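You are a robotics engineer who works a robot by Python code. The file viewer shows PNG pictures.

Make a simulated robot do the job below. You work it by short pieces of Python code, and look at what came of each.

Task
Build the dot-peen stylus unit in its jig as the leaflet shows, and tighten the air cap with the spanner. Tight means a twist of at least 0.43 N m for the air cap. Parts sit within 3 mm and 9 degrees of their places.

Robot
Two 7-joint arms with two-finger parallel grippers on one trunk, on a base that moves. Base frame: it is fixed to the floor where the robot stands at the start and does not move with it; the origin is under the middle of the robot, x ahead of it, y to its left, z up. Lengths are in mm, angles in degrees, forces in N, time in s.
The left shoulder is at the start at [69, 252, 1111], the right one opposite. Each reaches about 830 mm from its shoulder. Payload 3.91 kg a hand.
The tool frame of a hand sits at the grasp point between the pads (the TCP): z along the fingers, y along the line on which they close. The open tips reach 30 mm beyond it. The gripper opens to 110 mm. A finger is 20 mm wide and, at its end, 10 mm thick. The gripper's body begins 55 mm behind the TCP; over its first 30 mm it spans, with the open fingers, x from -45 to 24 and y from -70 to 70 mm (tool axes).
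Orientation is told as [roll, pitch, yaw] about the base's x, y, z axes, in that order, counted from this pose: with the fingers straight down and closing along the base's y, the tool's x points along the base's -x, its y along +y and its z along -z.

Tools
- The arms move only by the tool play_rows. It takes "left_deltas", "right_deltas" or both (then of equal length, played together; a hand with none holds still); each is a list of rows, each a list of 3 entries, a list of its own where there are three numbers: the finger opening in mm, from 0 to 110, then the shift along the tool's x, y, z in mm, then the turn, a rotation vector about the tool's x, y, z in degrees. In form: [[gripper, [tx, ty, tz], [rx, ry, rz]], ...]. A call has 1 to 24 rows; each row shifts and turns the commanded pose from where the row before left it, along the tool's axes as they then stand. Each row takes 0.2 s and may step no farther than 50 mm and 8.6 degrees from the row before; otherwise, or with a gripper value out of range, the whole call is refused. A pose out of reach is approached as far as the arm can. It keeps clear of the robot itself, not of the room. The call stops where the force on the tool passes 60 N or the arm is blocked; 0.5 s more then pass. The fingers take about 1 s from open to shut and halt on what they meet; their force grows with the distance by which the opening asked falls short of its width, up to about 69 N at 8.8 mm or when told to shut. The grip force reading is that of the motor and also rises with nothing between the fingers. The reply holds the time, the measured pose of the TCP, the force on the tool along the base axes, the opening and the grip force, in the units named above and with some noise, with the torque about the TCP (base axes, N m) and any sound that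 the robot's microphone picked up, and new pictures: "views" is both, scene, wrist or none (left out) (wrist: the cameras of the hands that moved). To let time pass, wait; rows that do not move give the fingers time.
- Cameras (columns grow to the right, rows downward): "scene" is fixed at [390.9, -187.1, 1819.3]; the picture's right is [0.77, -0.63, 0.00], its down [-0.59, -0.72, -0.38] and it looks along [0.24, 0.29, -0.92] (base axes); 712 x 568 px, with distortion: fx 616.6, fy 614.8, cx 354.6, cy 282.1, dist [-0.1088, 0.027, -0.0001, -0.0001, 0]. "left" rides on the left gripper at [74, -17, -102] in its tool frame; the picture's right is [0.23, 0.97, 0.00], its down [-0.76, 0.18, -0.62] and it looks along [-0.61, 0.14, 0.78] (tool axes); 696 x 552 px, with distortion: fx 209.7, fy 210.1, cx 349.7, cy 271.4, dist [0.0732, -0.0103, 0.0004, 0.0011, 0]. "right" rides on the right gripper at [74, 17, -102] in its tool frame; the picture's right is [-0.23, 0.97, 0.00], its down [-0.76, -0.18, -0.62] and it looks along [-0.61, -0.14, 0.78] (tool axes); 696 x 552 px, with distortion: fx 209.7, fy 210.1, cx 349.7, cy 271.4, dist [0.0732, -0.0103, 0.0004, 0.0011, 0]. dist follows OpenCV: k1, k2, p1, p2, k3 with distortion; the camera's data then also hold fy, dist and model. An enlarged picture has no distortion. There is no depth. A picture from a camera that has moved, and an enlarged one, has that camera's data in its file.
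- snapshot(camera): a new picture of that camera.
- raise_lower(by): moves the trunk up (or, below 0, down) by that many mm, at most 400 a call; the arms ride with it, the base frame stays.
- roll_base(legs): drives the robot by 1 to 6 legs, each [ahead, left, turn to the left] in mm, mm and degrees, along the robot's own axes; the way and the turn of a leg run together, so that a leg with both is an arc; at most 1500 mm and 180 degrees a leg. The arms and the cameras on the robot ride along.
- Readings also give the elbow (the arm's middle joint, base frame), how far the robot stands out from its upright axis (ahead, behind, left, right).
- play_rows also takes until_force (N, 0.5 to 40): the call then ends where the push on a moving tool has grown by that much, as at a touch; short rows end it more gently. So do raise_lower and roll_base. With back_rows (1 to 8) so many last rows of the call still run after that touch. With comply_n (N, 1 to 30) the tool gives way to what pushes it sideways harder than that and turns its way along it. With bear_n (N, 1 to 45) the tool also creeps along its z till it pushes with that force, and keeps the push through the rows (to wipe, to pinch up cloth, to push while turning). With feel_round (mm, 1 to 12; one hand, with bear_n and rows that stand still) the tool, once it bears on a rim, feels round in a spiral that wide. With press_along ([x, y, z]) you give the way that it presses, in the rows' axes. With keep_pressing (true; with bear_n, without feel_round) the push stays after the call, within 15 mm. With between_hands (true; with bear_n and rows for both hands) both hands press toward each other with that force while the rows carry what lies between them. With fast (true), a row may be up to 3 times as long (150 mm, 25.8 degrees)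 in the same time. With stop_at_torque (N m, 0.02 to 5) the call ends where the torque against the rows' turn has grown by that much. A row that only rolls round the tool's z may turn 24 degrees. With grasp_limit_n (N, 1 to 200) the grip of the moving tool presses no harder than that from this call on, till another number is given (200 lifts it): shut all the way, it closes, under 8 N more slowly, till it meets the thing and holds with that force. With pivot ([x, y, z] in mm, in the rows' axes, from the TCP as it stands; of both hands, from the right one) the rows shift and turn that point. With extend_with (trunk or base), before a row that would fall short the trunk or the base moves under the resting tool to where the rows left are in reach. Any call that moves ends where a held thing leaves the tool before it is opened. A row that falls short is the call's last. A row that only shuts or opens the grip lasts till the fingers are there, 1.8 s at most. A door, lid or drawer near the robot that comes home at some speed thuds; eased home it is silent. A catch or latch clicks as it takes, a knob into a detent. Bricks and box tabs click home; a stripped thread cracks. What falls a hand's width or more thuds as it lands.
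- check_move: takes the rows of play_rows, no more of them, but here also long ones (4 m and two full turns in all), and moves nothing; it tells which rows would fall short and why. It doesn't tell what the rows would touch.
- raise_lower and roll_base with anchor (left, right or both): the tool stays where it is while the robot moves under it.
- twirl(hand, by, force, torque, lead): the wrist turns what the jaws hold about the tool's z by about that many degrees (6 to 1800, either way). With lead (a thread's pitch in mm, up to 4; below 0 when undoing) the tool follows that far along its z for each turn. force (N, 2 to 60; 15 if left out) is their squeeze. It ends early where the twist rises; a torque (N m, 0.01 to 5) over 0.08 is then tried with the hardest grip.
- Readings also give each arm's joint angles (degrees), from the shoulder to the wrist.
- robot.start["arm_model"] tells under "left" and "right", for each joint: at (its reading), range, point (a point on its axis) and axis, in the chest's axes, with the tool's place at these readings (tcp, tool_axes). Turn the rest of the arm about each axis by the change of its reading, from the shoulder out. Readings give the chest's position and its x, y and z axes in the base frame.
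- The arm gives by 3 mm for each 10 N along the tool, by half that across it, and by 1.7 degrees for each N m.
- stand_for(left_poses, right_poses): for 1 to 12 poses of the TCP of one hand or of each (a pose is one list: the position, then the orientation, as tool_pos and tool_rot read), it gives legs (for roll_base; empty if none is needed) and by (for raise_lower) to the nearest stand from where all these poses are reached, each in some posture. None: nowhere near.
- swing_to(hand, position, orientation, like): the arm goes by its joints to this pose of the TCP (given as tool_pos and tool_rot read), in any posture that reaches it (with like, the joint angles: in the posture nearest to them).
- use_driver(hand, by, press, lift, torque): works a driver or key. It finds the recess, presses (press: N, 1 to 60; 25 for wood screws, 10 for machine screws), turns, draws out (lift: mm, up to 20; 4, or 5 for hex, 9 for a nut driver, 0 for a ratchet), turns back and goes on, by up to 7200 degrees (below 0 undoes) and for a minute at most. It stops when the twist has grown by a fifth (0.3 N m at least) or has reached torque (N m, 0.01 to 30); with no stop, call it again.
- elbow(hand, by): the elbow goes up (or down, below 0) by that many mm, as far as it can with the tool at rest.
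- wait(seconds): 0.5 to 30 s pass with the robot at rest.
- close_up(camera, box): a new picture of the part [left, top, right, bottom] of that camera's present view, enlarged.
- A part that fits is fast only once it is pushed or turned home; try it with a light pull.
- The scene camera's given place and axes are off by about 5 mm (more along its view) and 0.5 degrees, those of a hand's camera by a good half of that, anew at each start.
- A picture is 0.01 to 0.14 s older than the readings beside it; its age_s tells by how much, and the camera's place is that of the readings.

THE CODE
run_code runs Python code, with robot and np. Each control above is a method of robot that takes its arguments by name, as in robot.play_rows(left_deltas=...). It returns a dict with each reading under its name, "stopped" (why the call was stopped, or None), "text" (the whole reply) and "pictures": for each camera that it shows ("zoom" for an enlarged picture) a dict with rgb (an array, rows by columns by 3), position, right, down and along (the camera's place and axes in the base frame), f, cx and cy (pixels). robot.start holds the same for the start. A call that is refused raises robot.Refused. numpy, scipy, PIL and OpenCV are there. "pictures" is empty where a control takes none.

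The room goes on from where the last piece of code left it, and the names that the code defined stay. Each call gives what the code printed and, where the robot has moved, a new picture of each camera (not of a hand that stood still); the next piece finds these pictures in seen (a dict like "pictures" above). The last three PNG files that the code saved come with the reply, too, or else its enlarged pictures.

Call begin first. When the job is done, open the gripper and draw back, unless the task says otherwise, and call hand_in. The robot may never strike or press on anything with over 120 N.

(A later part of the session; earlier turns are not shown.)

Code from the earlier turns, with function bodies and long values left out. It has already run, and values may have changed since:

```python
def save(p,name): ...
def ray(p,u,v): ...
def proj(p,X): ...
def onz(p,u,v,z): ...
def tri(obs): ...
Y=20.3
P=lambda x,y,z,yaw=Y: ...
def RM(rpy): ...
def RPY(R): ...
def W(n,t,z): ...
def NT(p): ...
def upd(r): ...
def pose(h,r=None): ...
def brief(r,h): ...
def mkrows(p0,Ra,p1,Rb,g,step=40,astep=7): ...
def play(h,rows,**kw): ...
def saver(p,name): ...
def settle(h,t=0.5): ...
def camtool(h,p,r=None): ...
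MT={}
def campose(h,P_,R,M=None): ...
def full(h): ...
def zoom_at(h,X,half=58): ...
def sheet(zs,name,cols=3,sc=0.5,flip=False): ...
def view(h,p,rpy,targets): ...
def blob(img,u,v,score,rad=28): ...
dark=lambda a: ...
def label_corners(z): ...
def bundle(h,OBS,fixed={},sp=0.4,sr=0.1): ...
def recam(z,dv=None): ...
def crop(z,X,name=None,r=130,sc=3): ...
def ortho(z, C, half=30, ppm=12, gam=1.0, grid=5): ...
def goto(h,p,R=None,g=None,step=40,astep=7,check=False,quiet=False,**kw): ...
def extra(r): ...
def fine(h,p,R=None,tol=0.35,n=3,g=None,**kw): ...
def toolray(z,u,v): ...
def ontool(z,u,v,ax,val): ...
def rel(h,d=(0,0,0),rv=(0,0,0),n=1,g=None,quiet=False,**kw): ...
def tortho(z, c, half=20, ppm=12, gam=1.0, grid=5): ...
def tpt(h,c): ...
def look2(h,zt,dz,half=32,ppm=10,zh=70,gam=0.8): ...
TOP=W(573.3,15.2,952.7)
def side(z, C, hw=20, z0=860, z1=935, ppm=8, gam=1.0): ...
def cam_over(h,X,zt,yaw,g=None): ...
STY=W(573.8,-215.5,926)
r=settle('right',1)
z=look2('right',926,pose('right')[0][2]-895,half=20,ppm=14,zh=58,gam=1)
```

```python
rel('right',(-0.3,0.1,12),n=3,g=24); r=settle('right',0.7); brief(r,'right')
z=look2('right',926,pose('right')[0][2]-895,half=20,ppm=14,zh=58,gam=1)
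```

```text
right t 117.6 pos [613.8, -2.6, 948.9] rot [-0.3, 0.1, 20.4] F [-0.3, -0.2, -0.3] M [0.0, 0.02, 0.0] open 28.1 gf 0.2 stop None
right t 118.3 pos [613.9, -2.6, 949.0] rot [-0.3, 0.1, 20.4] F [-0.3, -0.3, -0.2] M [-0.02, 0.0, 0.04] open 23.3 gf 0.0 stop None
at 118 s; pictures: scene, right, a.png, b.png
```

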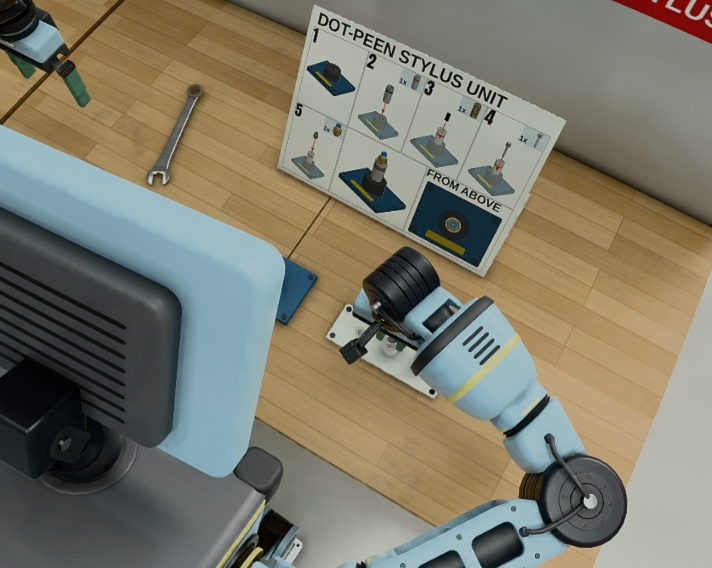

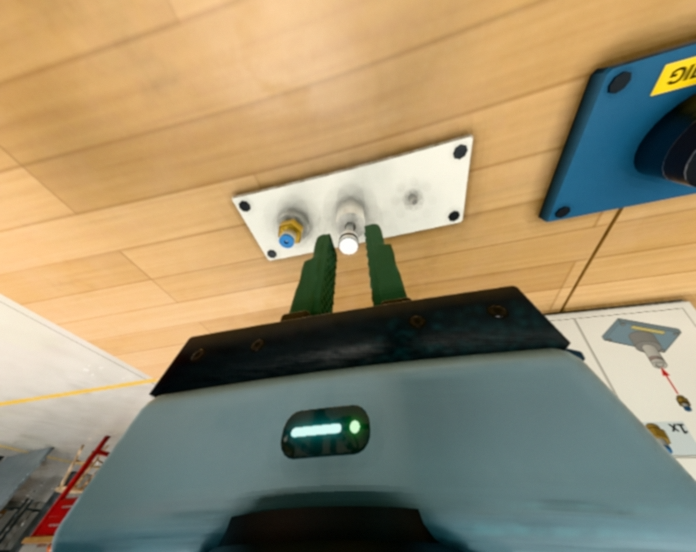

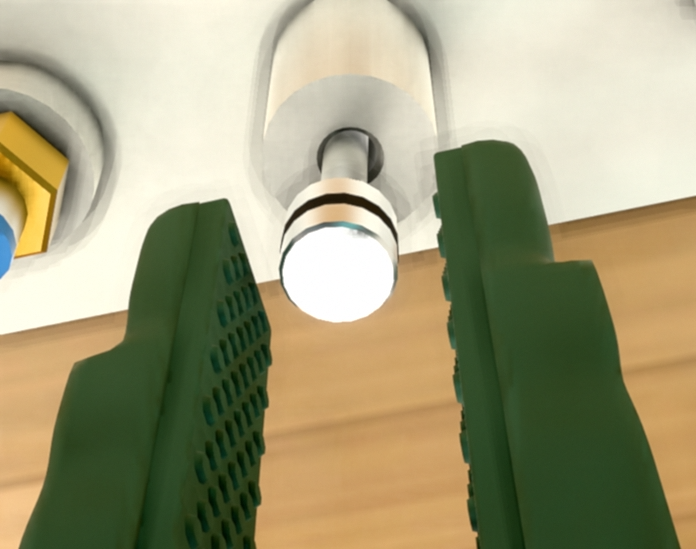

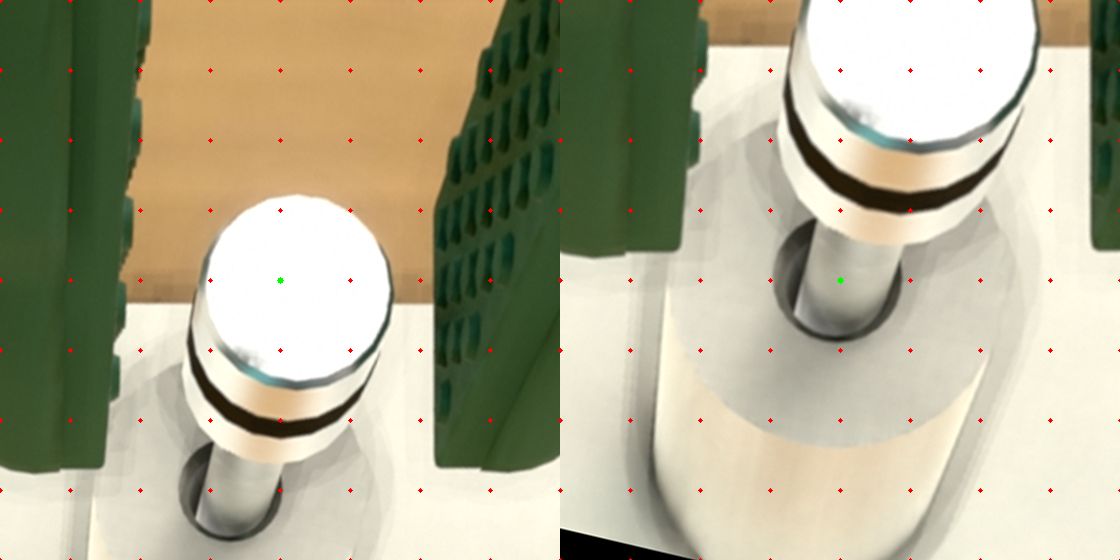

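```python
rel('right',(0.3,-0.8,1.3))
rel('right',g=0,grasp_limit_n=18); r=settle('right',0.7); brief(r,'right'); ZG=pose('right')[0][2]
rel('right',(0,0,-45),n=12,until_force=5); r=settle('right',0.5); brief(r,'right')
z=look2('right',pose('right')[0][2]-(ZG-926),ZG-866,half=20,ppm=14,zh=58,gam=1)
```

```text
right t 119.2 pos [613.6, -2.4, 947.8] rot [-0.3, 0.1, 20.4] F [-0.4, -0.2, -0.3] M [0.01, 0.0, 0.01] open 23.9 gf 0.0 stop None
right t 120.3 pos [613.6, -2.5, 947.8] rot [-0.3, 0.1, 20.4] F [-0.1, 1.1, -0.7] M [0.02, 0.01, 0.03] open 13.0 gf 17.3 stop None
right t 121.0 pos [613.6, -2.5, 947.8] rot [-0.3, 0.1, 20.4] F [-0.4, 0.1, -0.5] M [-0.03, 0.01, 0.01] open 13.0 gf 17.1 stop None
right t 123.9 pos [612.0, -3.2, 993.6] rot [-0.3, 0.0, 20.4] F [0.0, -0.1, -0.2] M [-0.01, -0.01, 0.0] open 13.0 gf 17.9 stop None
right t 124.4 pos [612.1, -3.3, 993.6] rot [-0.3, 0.0, 20.4] F [-0.4, -0.2, -0.5] M [0.01, 0.01, 0.02] open 13.0 gf 17.6 stop None
at 124 s; pictures: scene, right, a.png, b.png
```

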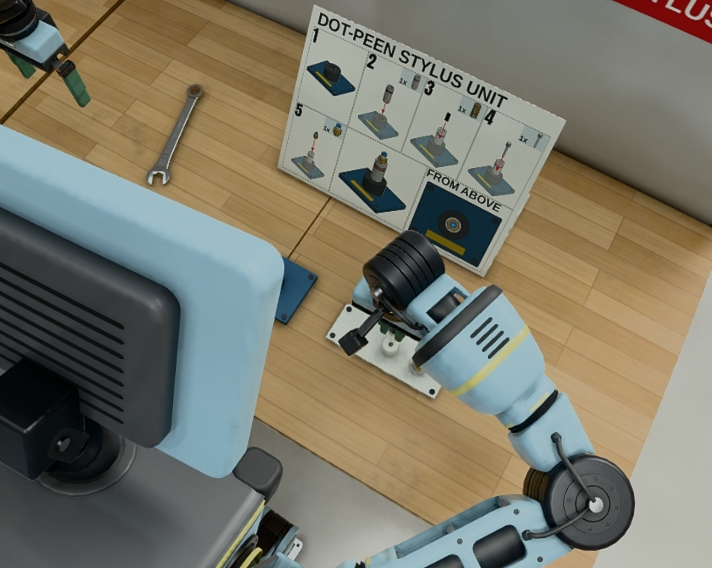

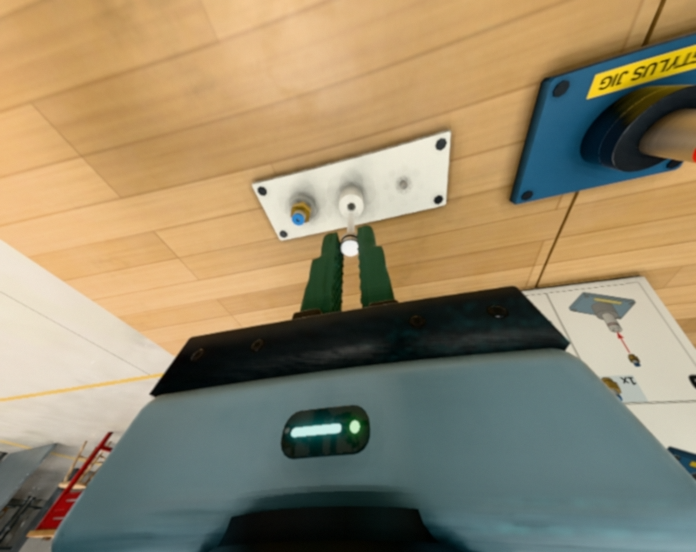

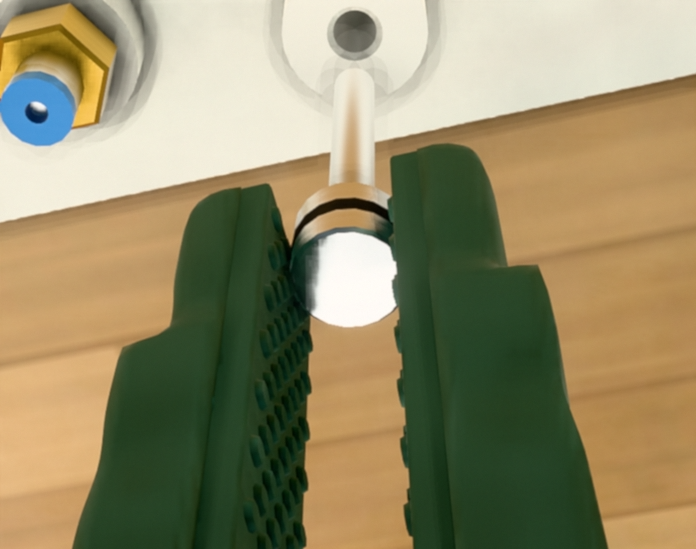

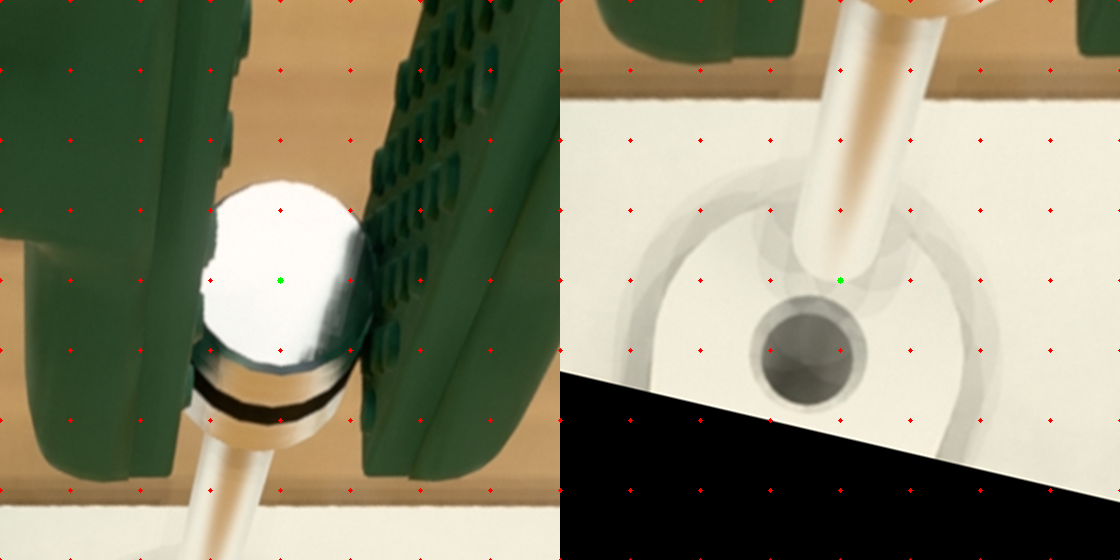

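```python
SB=ZG-866; SH=ZG-926
goto('right',pose('right')[0]*[1,1,0]+[0,0,1060],[0,0,Y],step=20)
goto('right',TOP*[1,1,0]+[0,0,1060],[0,0,Y],step=20)
goto('right',TOP*[1,1,0]+[0,0,952.7+SB+5],[0,0,Y],step=8); r=settle('right',1); brief(r,'right')
z=look2('right',952.7,SB,half=20,ppm=14,zh=58,gam=1)
```

```text
right t 125.7 pos [613.1, -3.6, 1058.4] rot [0.2, 0.1, 20.5] F [0.0, 0.3, -0.6] M [0.0, -0.04, 0.0] open 13.0 gf 17.4 stop None
right t 128.6 pos [533.8, 214.5, 1061.8] rot [0.0, 0.0, 20.1] F [0.1, -0.5, -0.2] M [0.02, 0.03, 0.01] open 13.0 gf 17.4 stop None
right t 129.6 pos [533.3, 212.7, 1037.8] rot [0.1, 0.0, 20.1] F [0.7, -0.8, -0.7] M [0.0, 0.04, 0.02] open 13.0 gf 17.2 stop None
right t 130.6 pos [533.3, 212.7, 1038.3] rot [0.1, 0.0, 20.1] F [-0.2, -0.2, -0.8] M [0.02, 0.01, 0.02] open 13.0 gf 17.4 stop None
at 131 s; pictures: scene, right, a.png, b.png
```

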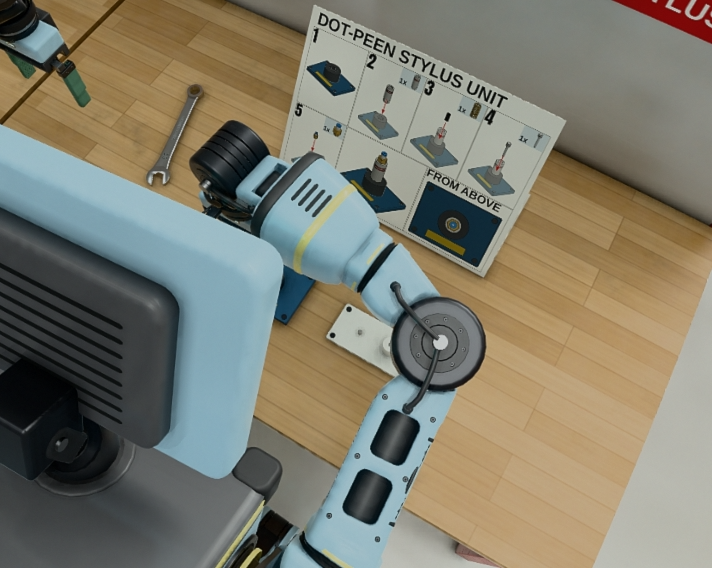

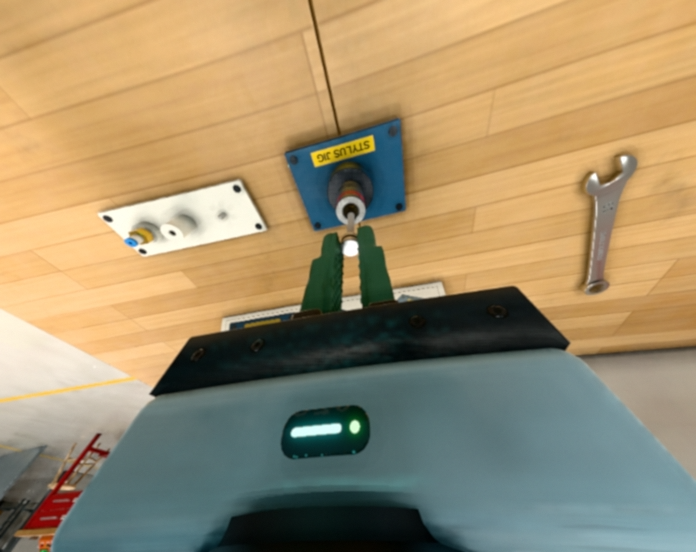

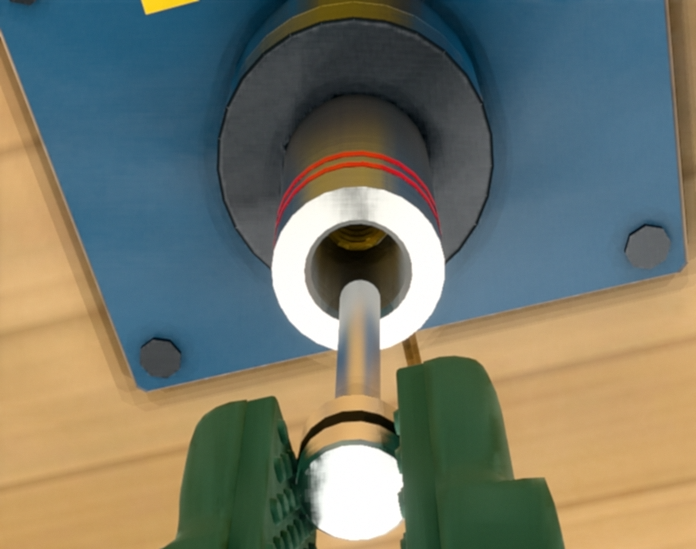

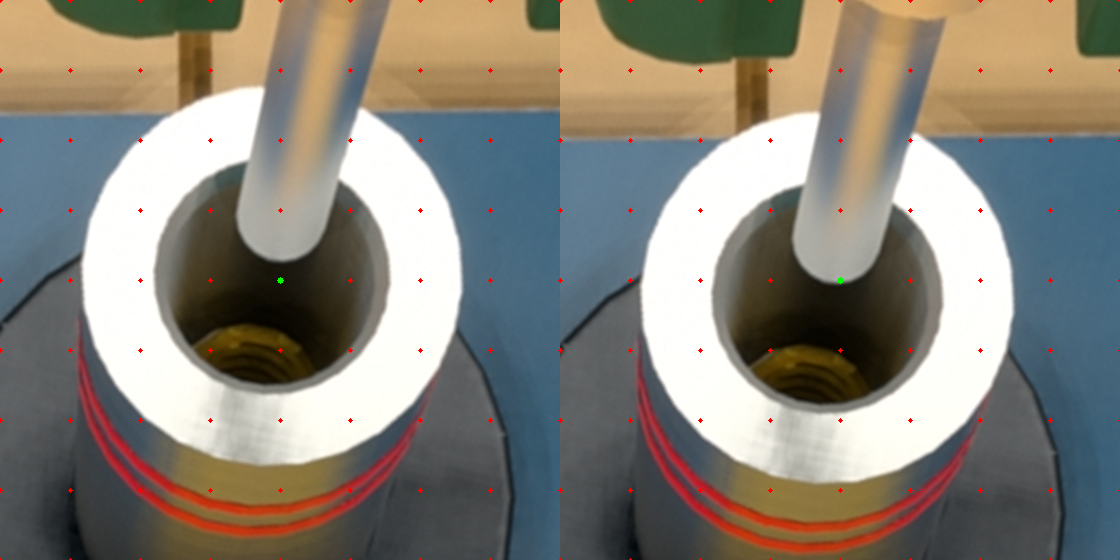

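```python
rel('right',(-0.2,0.2,40),n=20,until_force=3); r=settle('right',0.7); brief(r,'right')
z=look2('right',952.7,SH+11.5,half=20,ppm=14,zh=58,gam=1)
```

```text
right t 135.0 pos [532.6, 213.1, 998.9] rot [-0.3, -0.4, 20.1] F [-0.2, -0.1, -0.9] M [0.0, -0.04, 0.03] open 13.0 gf 17.3 stop None
right t 135.7 pos [532.6, 213.0, 999.0] rot [-0.3, -0.4, 20.1] F [0.5, 0.7, -0.1] M [-0.03, -0.02, 0.02] open 13.0 gf 17.2 stop None
at 136 s; pictures: scene, right, a.png, b.png
```

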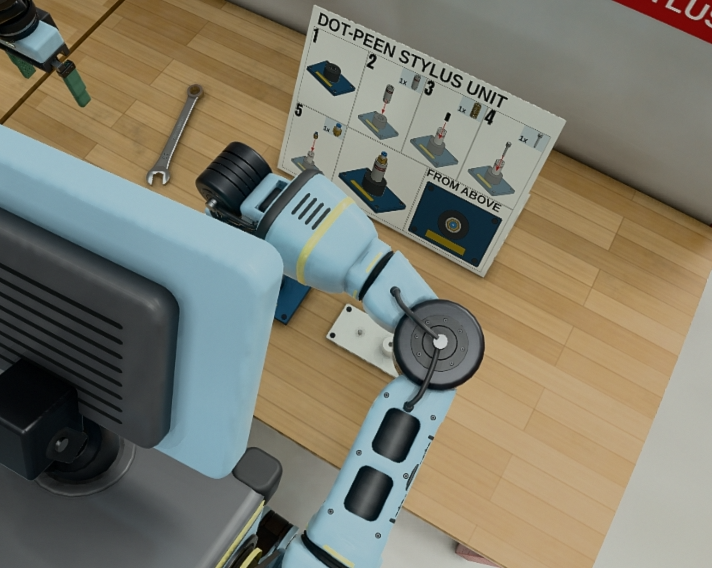

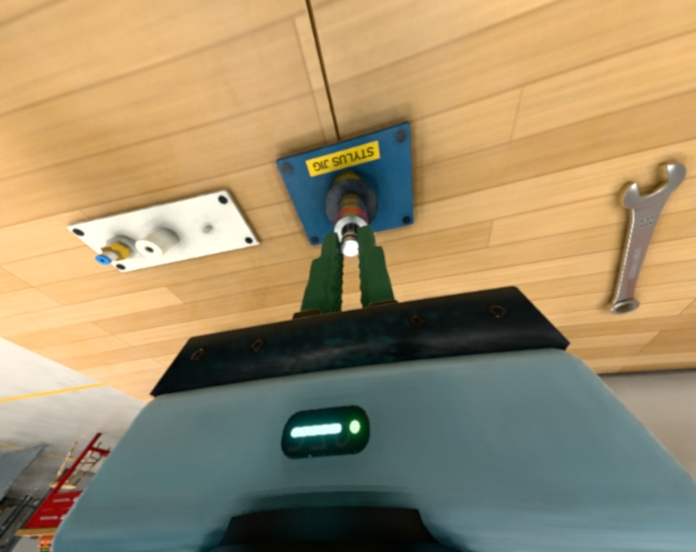

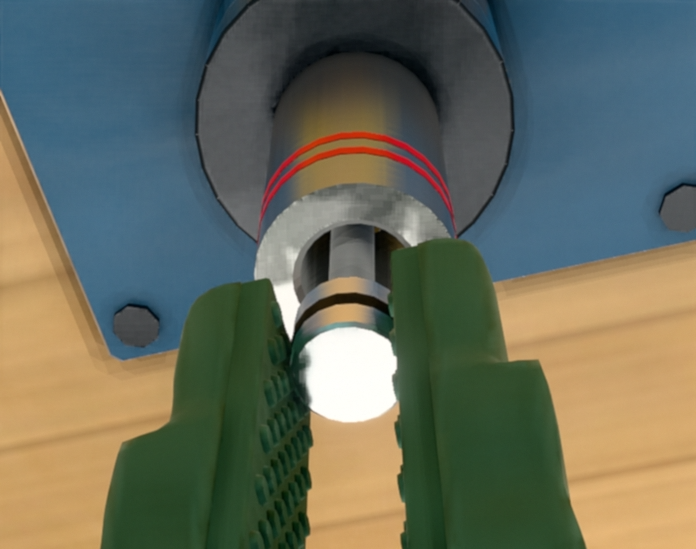

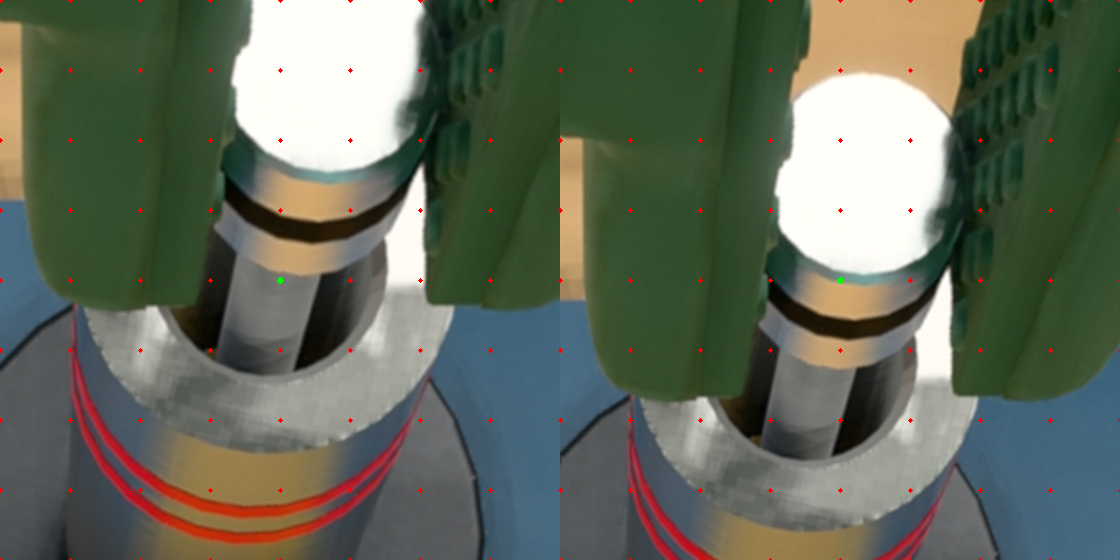

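```python
rel('right',(-0.5,0.6,9),n=6,until_force=3)
r=rel('right',(0,0,pose('right')[0][2]-984.0),n=6,until_force=3); r=settle('right',0.7); brief(r,'right')
z=look2('right',952.7,SH,half=20,ppm=14,zh=58,gam=1)
```

```text
right t 137.2 pos [533.1, 212.3, 989.5] rot [-0.3, -0.4, 20.1] F [0.2, 0.4, 0.3] M [0.01, 0.0, 0.0] open 13.0 gf 16.8 stop None
right t 138.9 pos [532.4, 213.7, 983.7] rot [-0.3, -0.4, 20.1] F [0.7, -0.8, -0.6] M [-0.03, -0.01, 0.0] open 13.0 gf 17.5 stop None
right t 139.6 pos [532.4, 213.8, 983.9] rot [-0.3, -0.4, 20.1] F [0.8, 0.2, 0.7] M [-0.01, 0.01, 0.01] open 13.0 gf 17.1 stop None
at 140 s; pictures: scene, right, a.png, b.png
```

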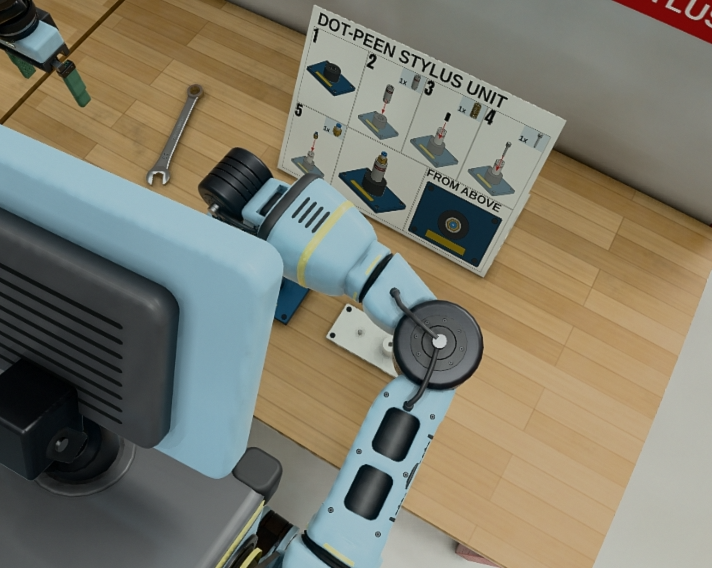

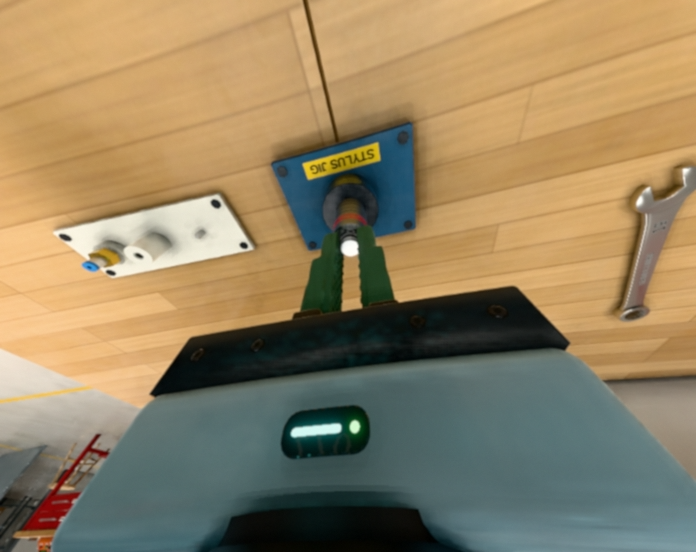

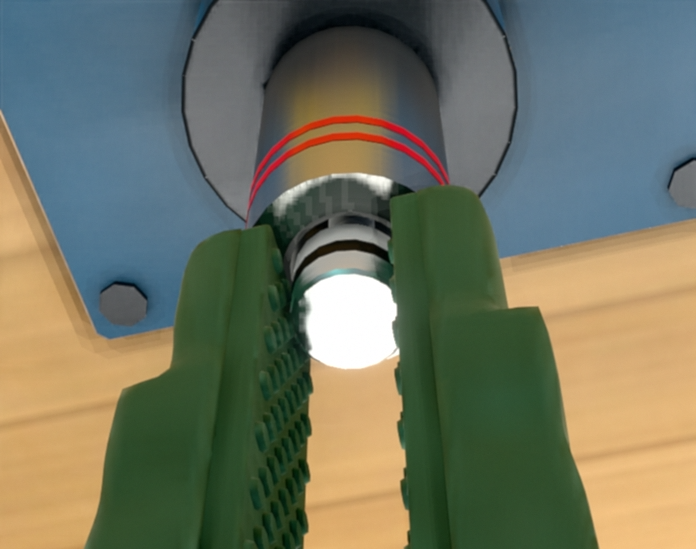

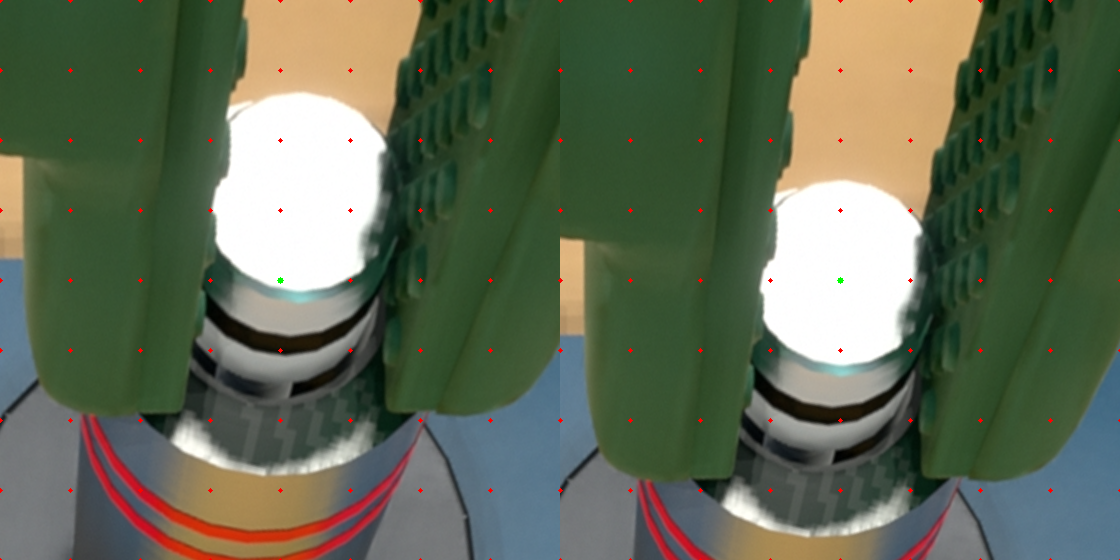

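```python
rel('right',(0.3,0.4,0.8),n=2,until_force=3)
rel('right',g=30); r=settle('right',0.7); brief(r,'right')
rel('right',(0,0,-25),n=2,g=40); r=settle('right',0.7)
z=look2('right',952.7,pose('right')[0][2]-941,half=20,ppm=14,zh=58,gam=1)
```

```text
right t 140.3 pos [532.0, 214.2, 984.9] rot [-0.3, -0.4, 20.1] F [-0.2, -0.6, -0.1] M [-0.03, -0.01, 0.04] open 13.0 gf 16.8 stop None
right t 140.9 pos [532.0, 214.2, 984.9] rot [-0.3, -0.4, 20.1] F [0.2, 0.7, -0.3] M [0.02, -0.01, -0.02] open 29.7 gf 0.0 stop None
right t 141.6 pos [532.0, 214.2, 984.9] rot [-0.3, -0.4, 20.1] F [-0.2, 0.0, -0.1] M [-0.02, -0.01, 0.02] open 29.7 gf 0.0 stop None
right t 142.5 pos [532.3, 212.0, 1008.1] rot [-0.3, -0.4, 20.1] F [-0.2, 0.4, -0.5] M [0.01, -0.01, 0.02] open 39.7 gf 0.0 stop None
at 143 s; pictures: scene, right, a.png, b.png
```

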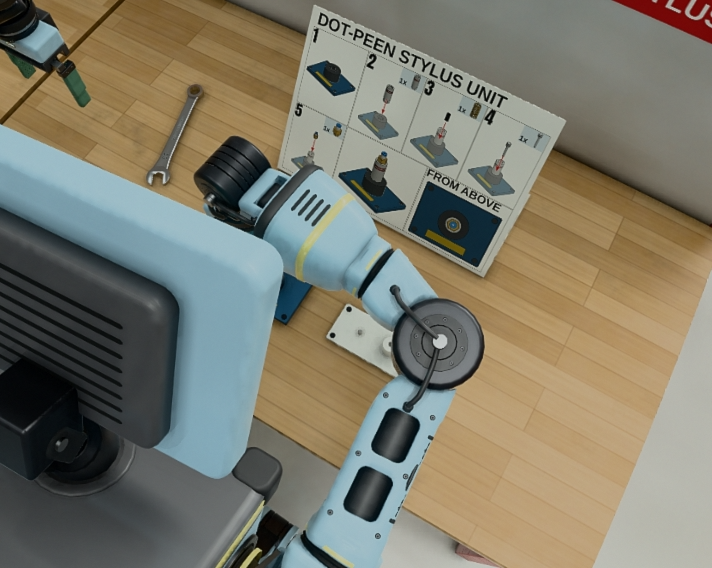

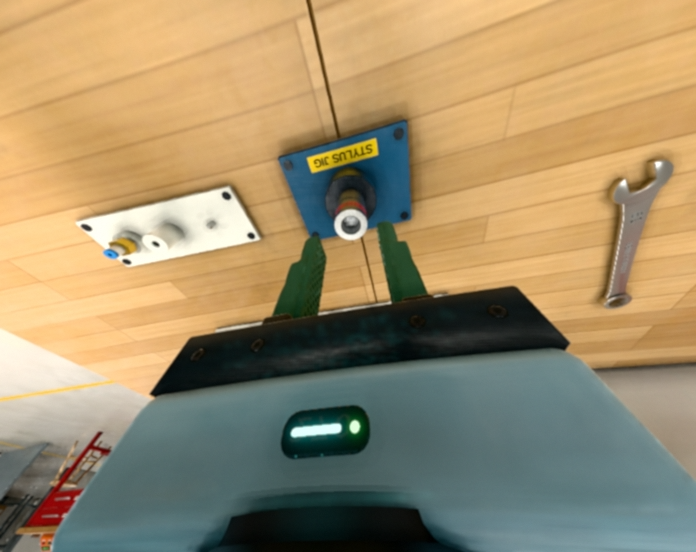

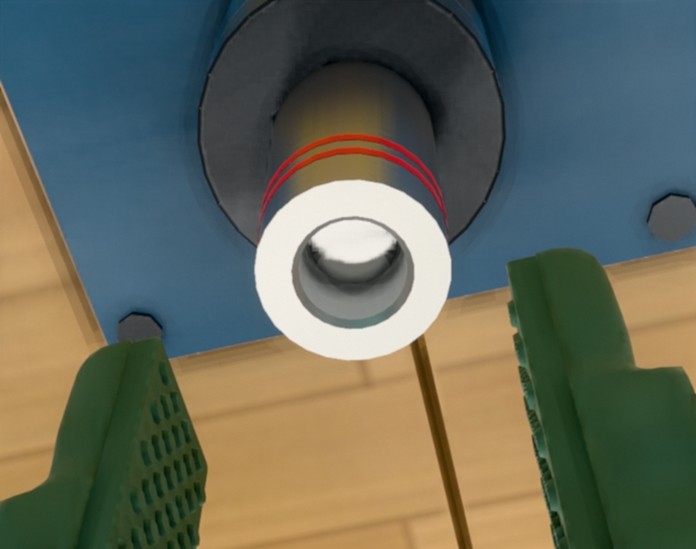

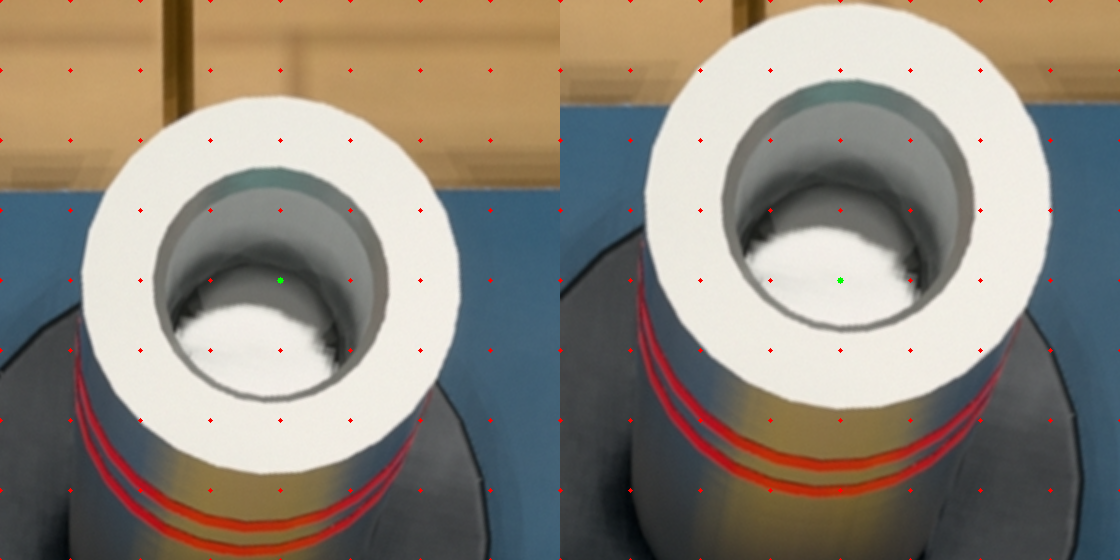

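```python
CAP=W(574.0,-269.7,899.5)
goto('right',TOP*[1,1,0]+[0,0,1020],[0,0,Y],step=30,g=34)
goto('right',CAP*[1,1,0]+[0,0,1000],[0,0,Y+30],step=30)
goto('right',CAP*[1,1,0]+[0,0,935],[0,0,Y+30],step=15); r=settle('right',1); brief(r,'right')
z=look2('right',899.5,pose('right')[0][2]-884,half=20,ppm=14,zh=58,gam=1)
```

```text
right t 144.0 pos [533.2, 214.2, 1021.0] rot [0.0, 0.2, 20.4] F [-0.5, -0.1, 0.0] M [0.0, 0.02, -0.01] open 33.9 gf 0.0 stop None
right t 146.4 pos [630.5, -53.0, 998.1] rot [0.3, -0.2, 50.0] F [-0.3, 0.2, 0.5] M [-0.02, 0.02, 0.02] open 33.9 gf 0.2 stop None
right t 147.8 pos [631.0, -55.4, 935.2] rot [-0.2, 0.1, 50.5] F [0.4, -0.9, -0.6] M [-0.05, 0.0, 0.03] open 33.9 gf 0.0 stop None
right t 148.8 pos [631.1, -55.3, 935.5] rot [-0.2, 0.0, 50.5] F [0.4, -0.4, -0.4] M [-0.01, 0.01, 0.04] open 33.9 gf 0.1 stop None
at 149 s; pictures: scene, right, a.png, b.png
```

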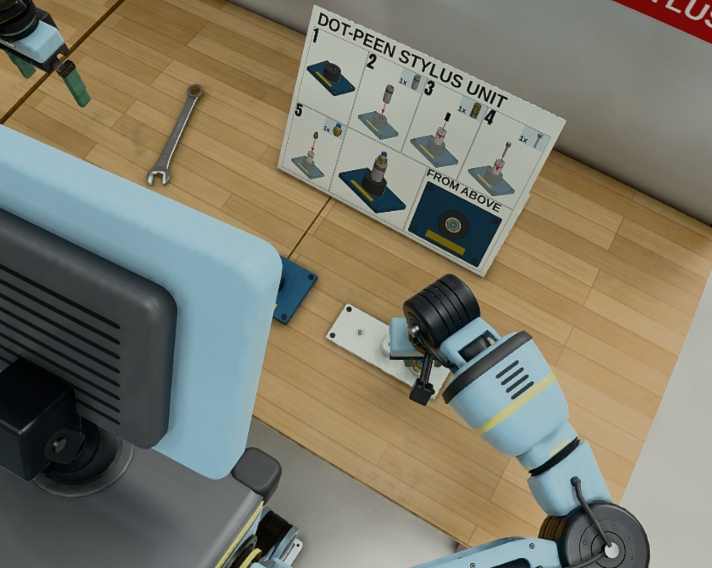

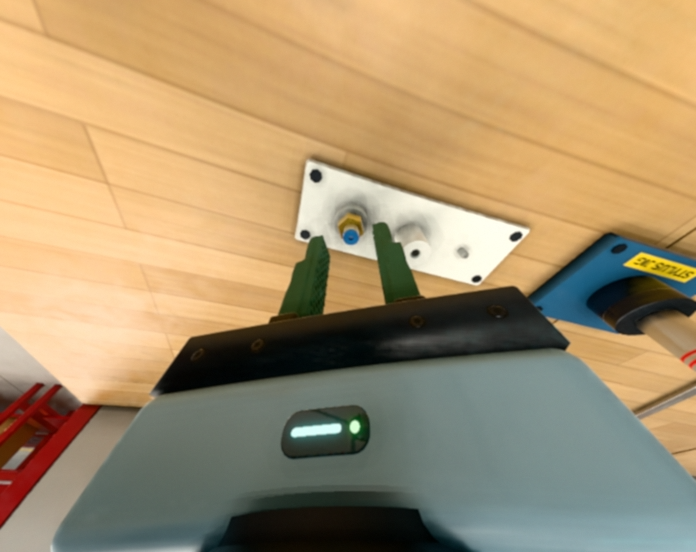

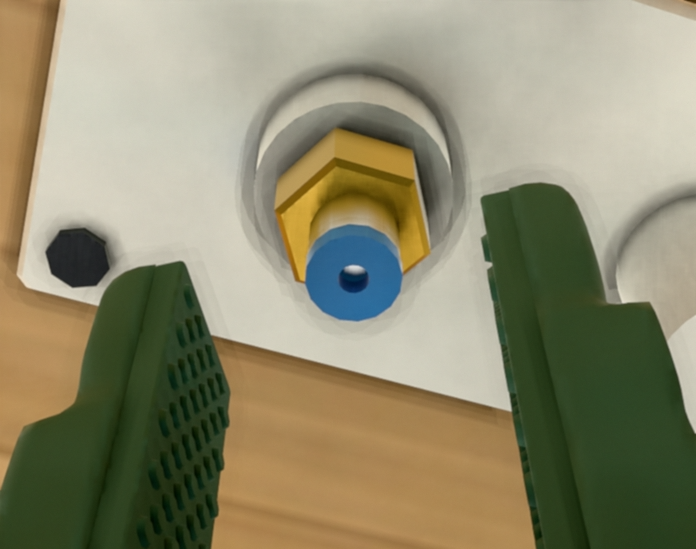

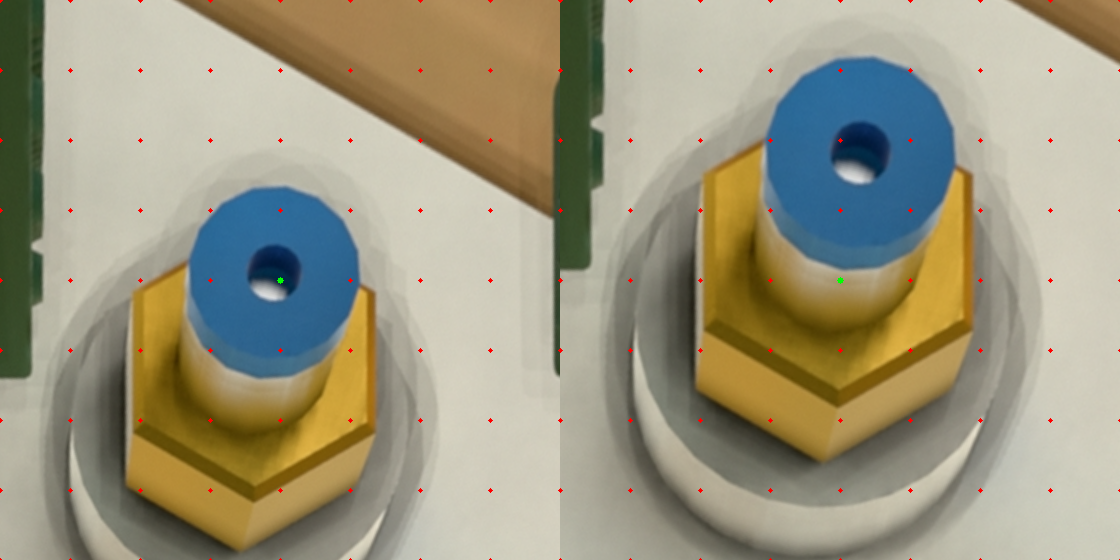

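```python
rel('right',(-0.6,0.45,26.3),n=8,g=30,until_force=4); r=settle('right',0.7); brief(r,'right')
z=look2('right',899.5,pose('right')[0][2]-886.8,half=20,ppm=14,zh=58,gam=1)
```

```text
right t 150.7 pos [632.2, -53.6, 910.4] rot [-0.1, 0.0, 50.5] F [0.0, 0.4, 0.2] M [-0.01, -0.05, -0.01] open 31.0 gf 0.0 stop None
right t 151.4 pos [632.3, -53.5, 910.6] rot [-0.2, 0.0, 50.5] F [0.0, 0.6, 0.3] M [0.05, 0.0, -0.01] open 31.0 gf 0.0 stop None
at 151 s; pictures: scene, right, a.png, b.png
```

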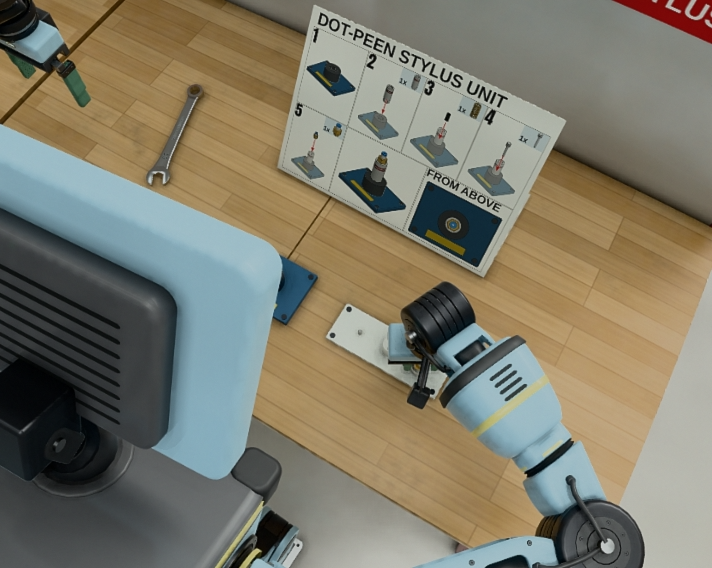

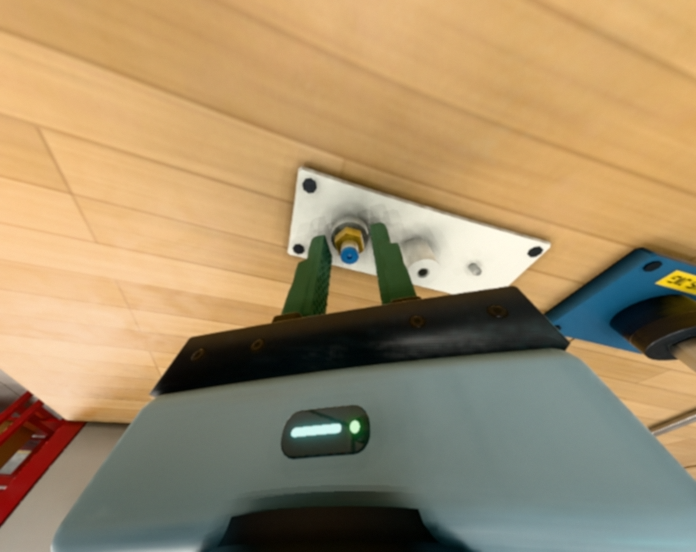

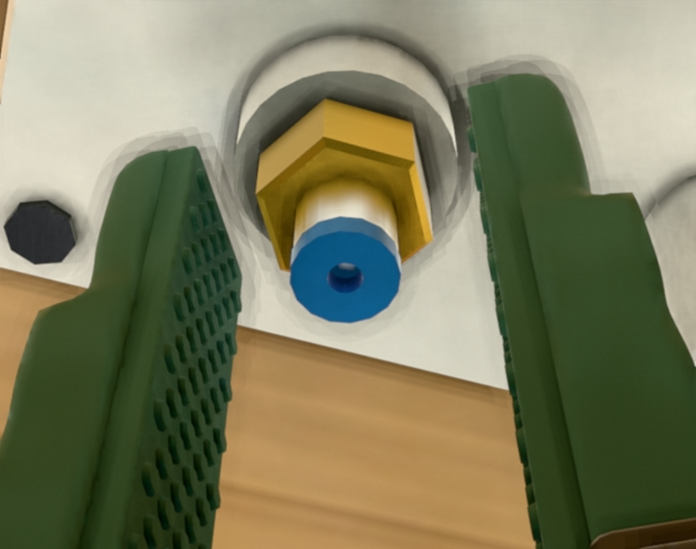

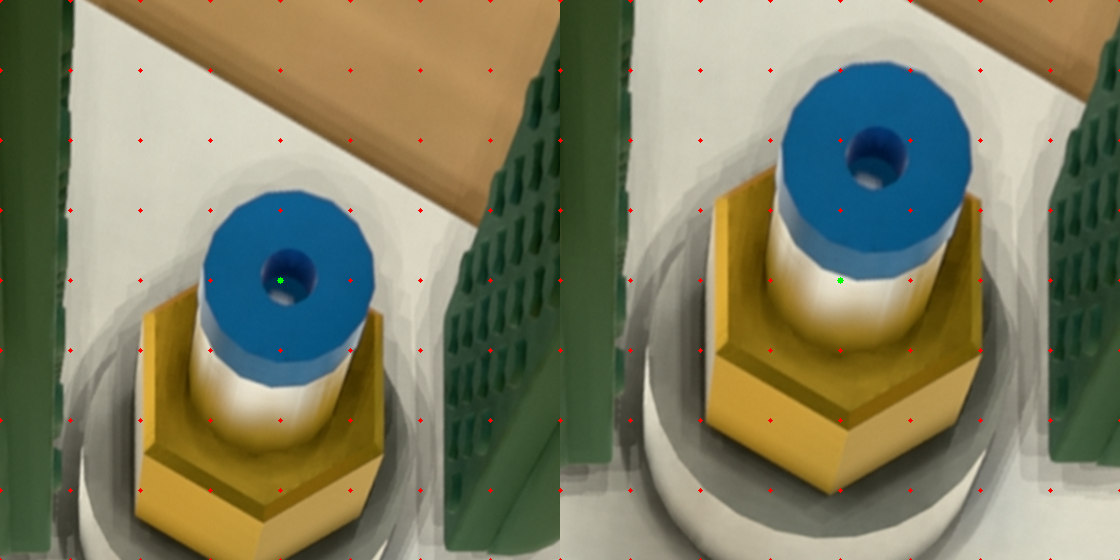

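```python
rel('right',(-0.3,-0.5,1.4))
rel('right',g=0,grasp_limit_n=25); r=settle('right',0.7); brief(r,'right'); ZG=pose('right')[0][2]
rel('right',(0,0,-25),n=8,until_force=6); r=settle('right',0.5); brief(r,'right')
z=look2('right',pose('right')[0][2]-(ZG-899.5),ZG-886.8,half=20,ppm=14,zh=58,gam=1)
```

```text
right t 152.0 pos [631.9, -54.9, 910.0] rot [-0.2, 0.0, 50.5] F [0.6, -0.7, 0.3] M [0.0, -0.01, 0.03] open 31.0 gf 0.1 stop None
right t 153.5 pos [631.8, -54.8, 909.9] rot [-0.2, 0.0, 50.5] F [0.1, 0.4, -0.3] M [-0.01, -0.03, 0.0] open 17.9 gf 20.2 stop None
right t 154.2 pos [631.8, -54.8, 909.9] rot [-0.2, 0.0, 50.5] F [-0.7, -0.5, -1.1] M [0.0, 0.02, 0.0] open 17.9 gf 20.3 stop None
right t 156.2 pos [632.8, -54.1, 932.3] rot [-0.2, 0.0, 50.5] F [-0.2, 0.0, 0.4] M [0.01, 0.0, 0.03] open 17.9 gf 21.1 stop None
right t 156.7 pos [632.8, -54.1, 932.2] rot [-0.2, 0.0, 50.5] F [-0.2, -0.3, -0.8] M [-0.02, 0.03, 0.02] open 17.9 gf 20.5 stop None
at 157 s; pictures: scene, right, a.png, b.png
```

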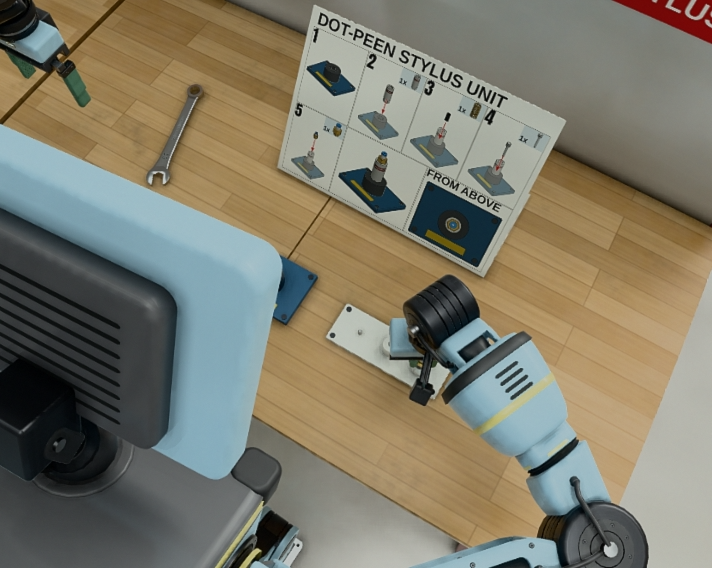

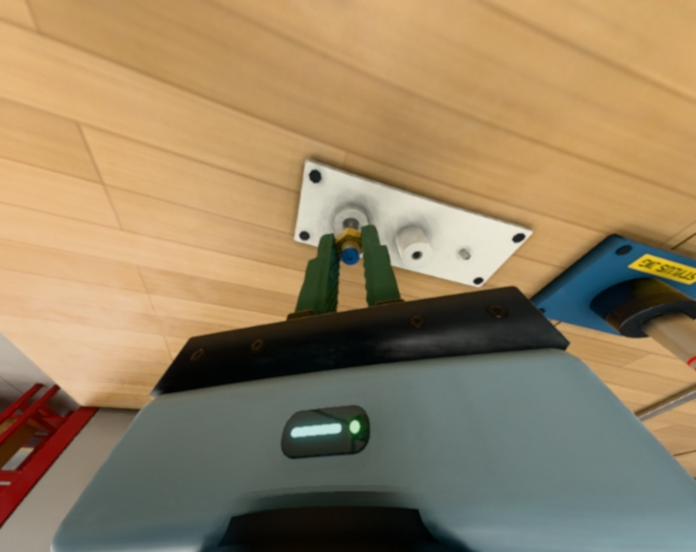

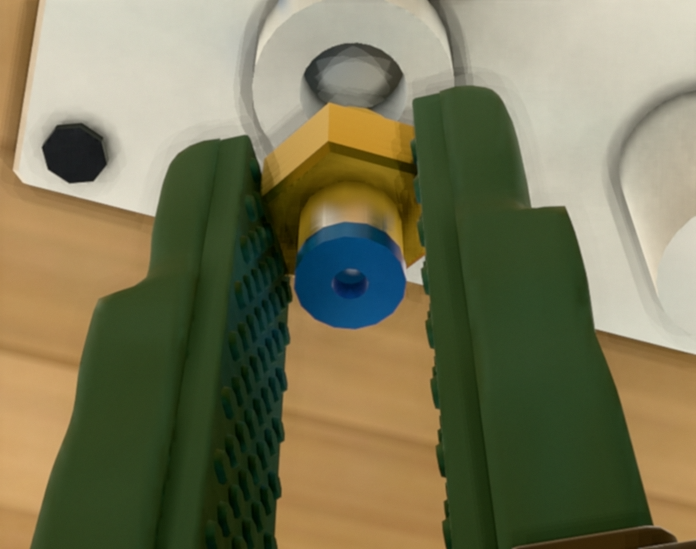

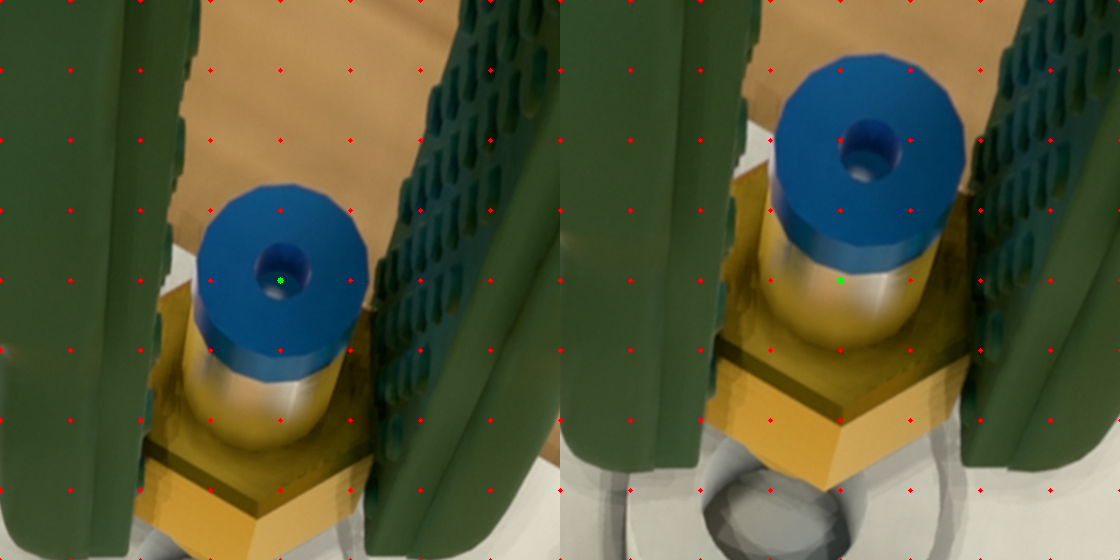

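```python
CH=ZG-886.8
goto('right',pose('right')[0]*[1,1,0]+[0,0,1030],[0,0,Y+30],step=25)
goto('right',TOP*[1,1,0]+[0,0,1030],[0,0,Y+30],step=25)
goto('right',TOP*[1,1,0]+[0,0,1003],[0,0,Y+30],step=8); r=settle('right',1); brief(r,'right'); print(r['text'])
z=look2('right',952.7,CH,half=20,ppm=14,zh=58,gam=1)
```

```text
right t 157.9 pos [632.8, -53.6, 1031.1] rot [-0.1, 0.0, 50.5] F [0.1, -0.9, -0.9] M [0.0, -0.02, 0.02] open 17.9 gf 20.2 stop None
right t 160.7 pos [533.3, 215.3, 1029.4] rot [0.2, 0.1, 49.9] F [0.2, 0.7, -0.6] M [-0.01, 0.01, -0.01] open 17.9 gf 20.0 stop None
right t 161.9 pos [532.8, 211.8, 1003.3] rot [0.2, 0.0, 50.5] F [-0.2, 0.2, 0.5] M [0.02, 0.01, 0.0] open 17.9 gf 20.3 stop None
right t 162.9 pos [532.9, 211.6, 1003.1] rot [0.2, 0.0, 50.5] F [0.1, 0.5, -0.6] M [-0.01, 0.01, -0.01] open 17.9 gf 20.3 stop None
clock: 162.9
left_tool_pos: [434.9, 609.2, 1100.5]
left_tool_rot: [-0.1, 0.1, 20.4]
left_wrist_force: [0.0, 0.4, 0.2]
left_mean force: [0.09, 0.03, -0.06]
left_moment: [-0.03, 0.02, 0.04]
left_opening: 110.2
left_gripper_force: 0.0
left_joint angles: [140.2, 63.4, -88.2, 82.7, 97.3, -111.7, 20.4]
left_elbow: [153.3, 581.0, 1174.5]
right_tool_pos: [532.9, 211.6, 1003.1]
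right_tool_rot: [0.2, 0.0, 50.5]
right_wrist_force: [0.1, 0.5, -0.6]
right_mean force: [-0.25, -0.07, -0.36]
right_moment: [-0.01, 0.01, -0.01]
right_opening: 17.9
right_gripper_force: 20.3
right_joint angles: [127.9, 4.1, -86.3, 87.8, -81.2, 94.4, -125.2]
right_elbow: [586.2, -91.8, 1163.6]
trunk travel left (down, up): [-375.0, 139.0]
robot x, y, heading: [123.4, -7.9, 20.8]
stands out: [557.0, 300.0, 599.0, 316.0]
chest position: [173.1, 15.2, 1119.9]
chest axes: [[0.8168, 0.312, -0.4853], [-0.3568, 0.9342, 0.0], [0.4533, 0.1732, 0.8744]]
at 163 s; pictures: scene, right, a.png, b.png
```

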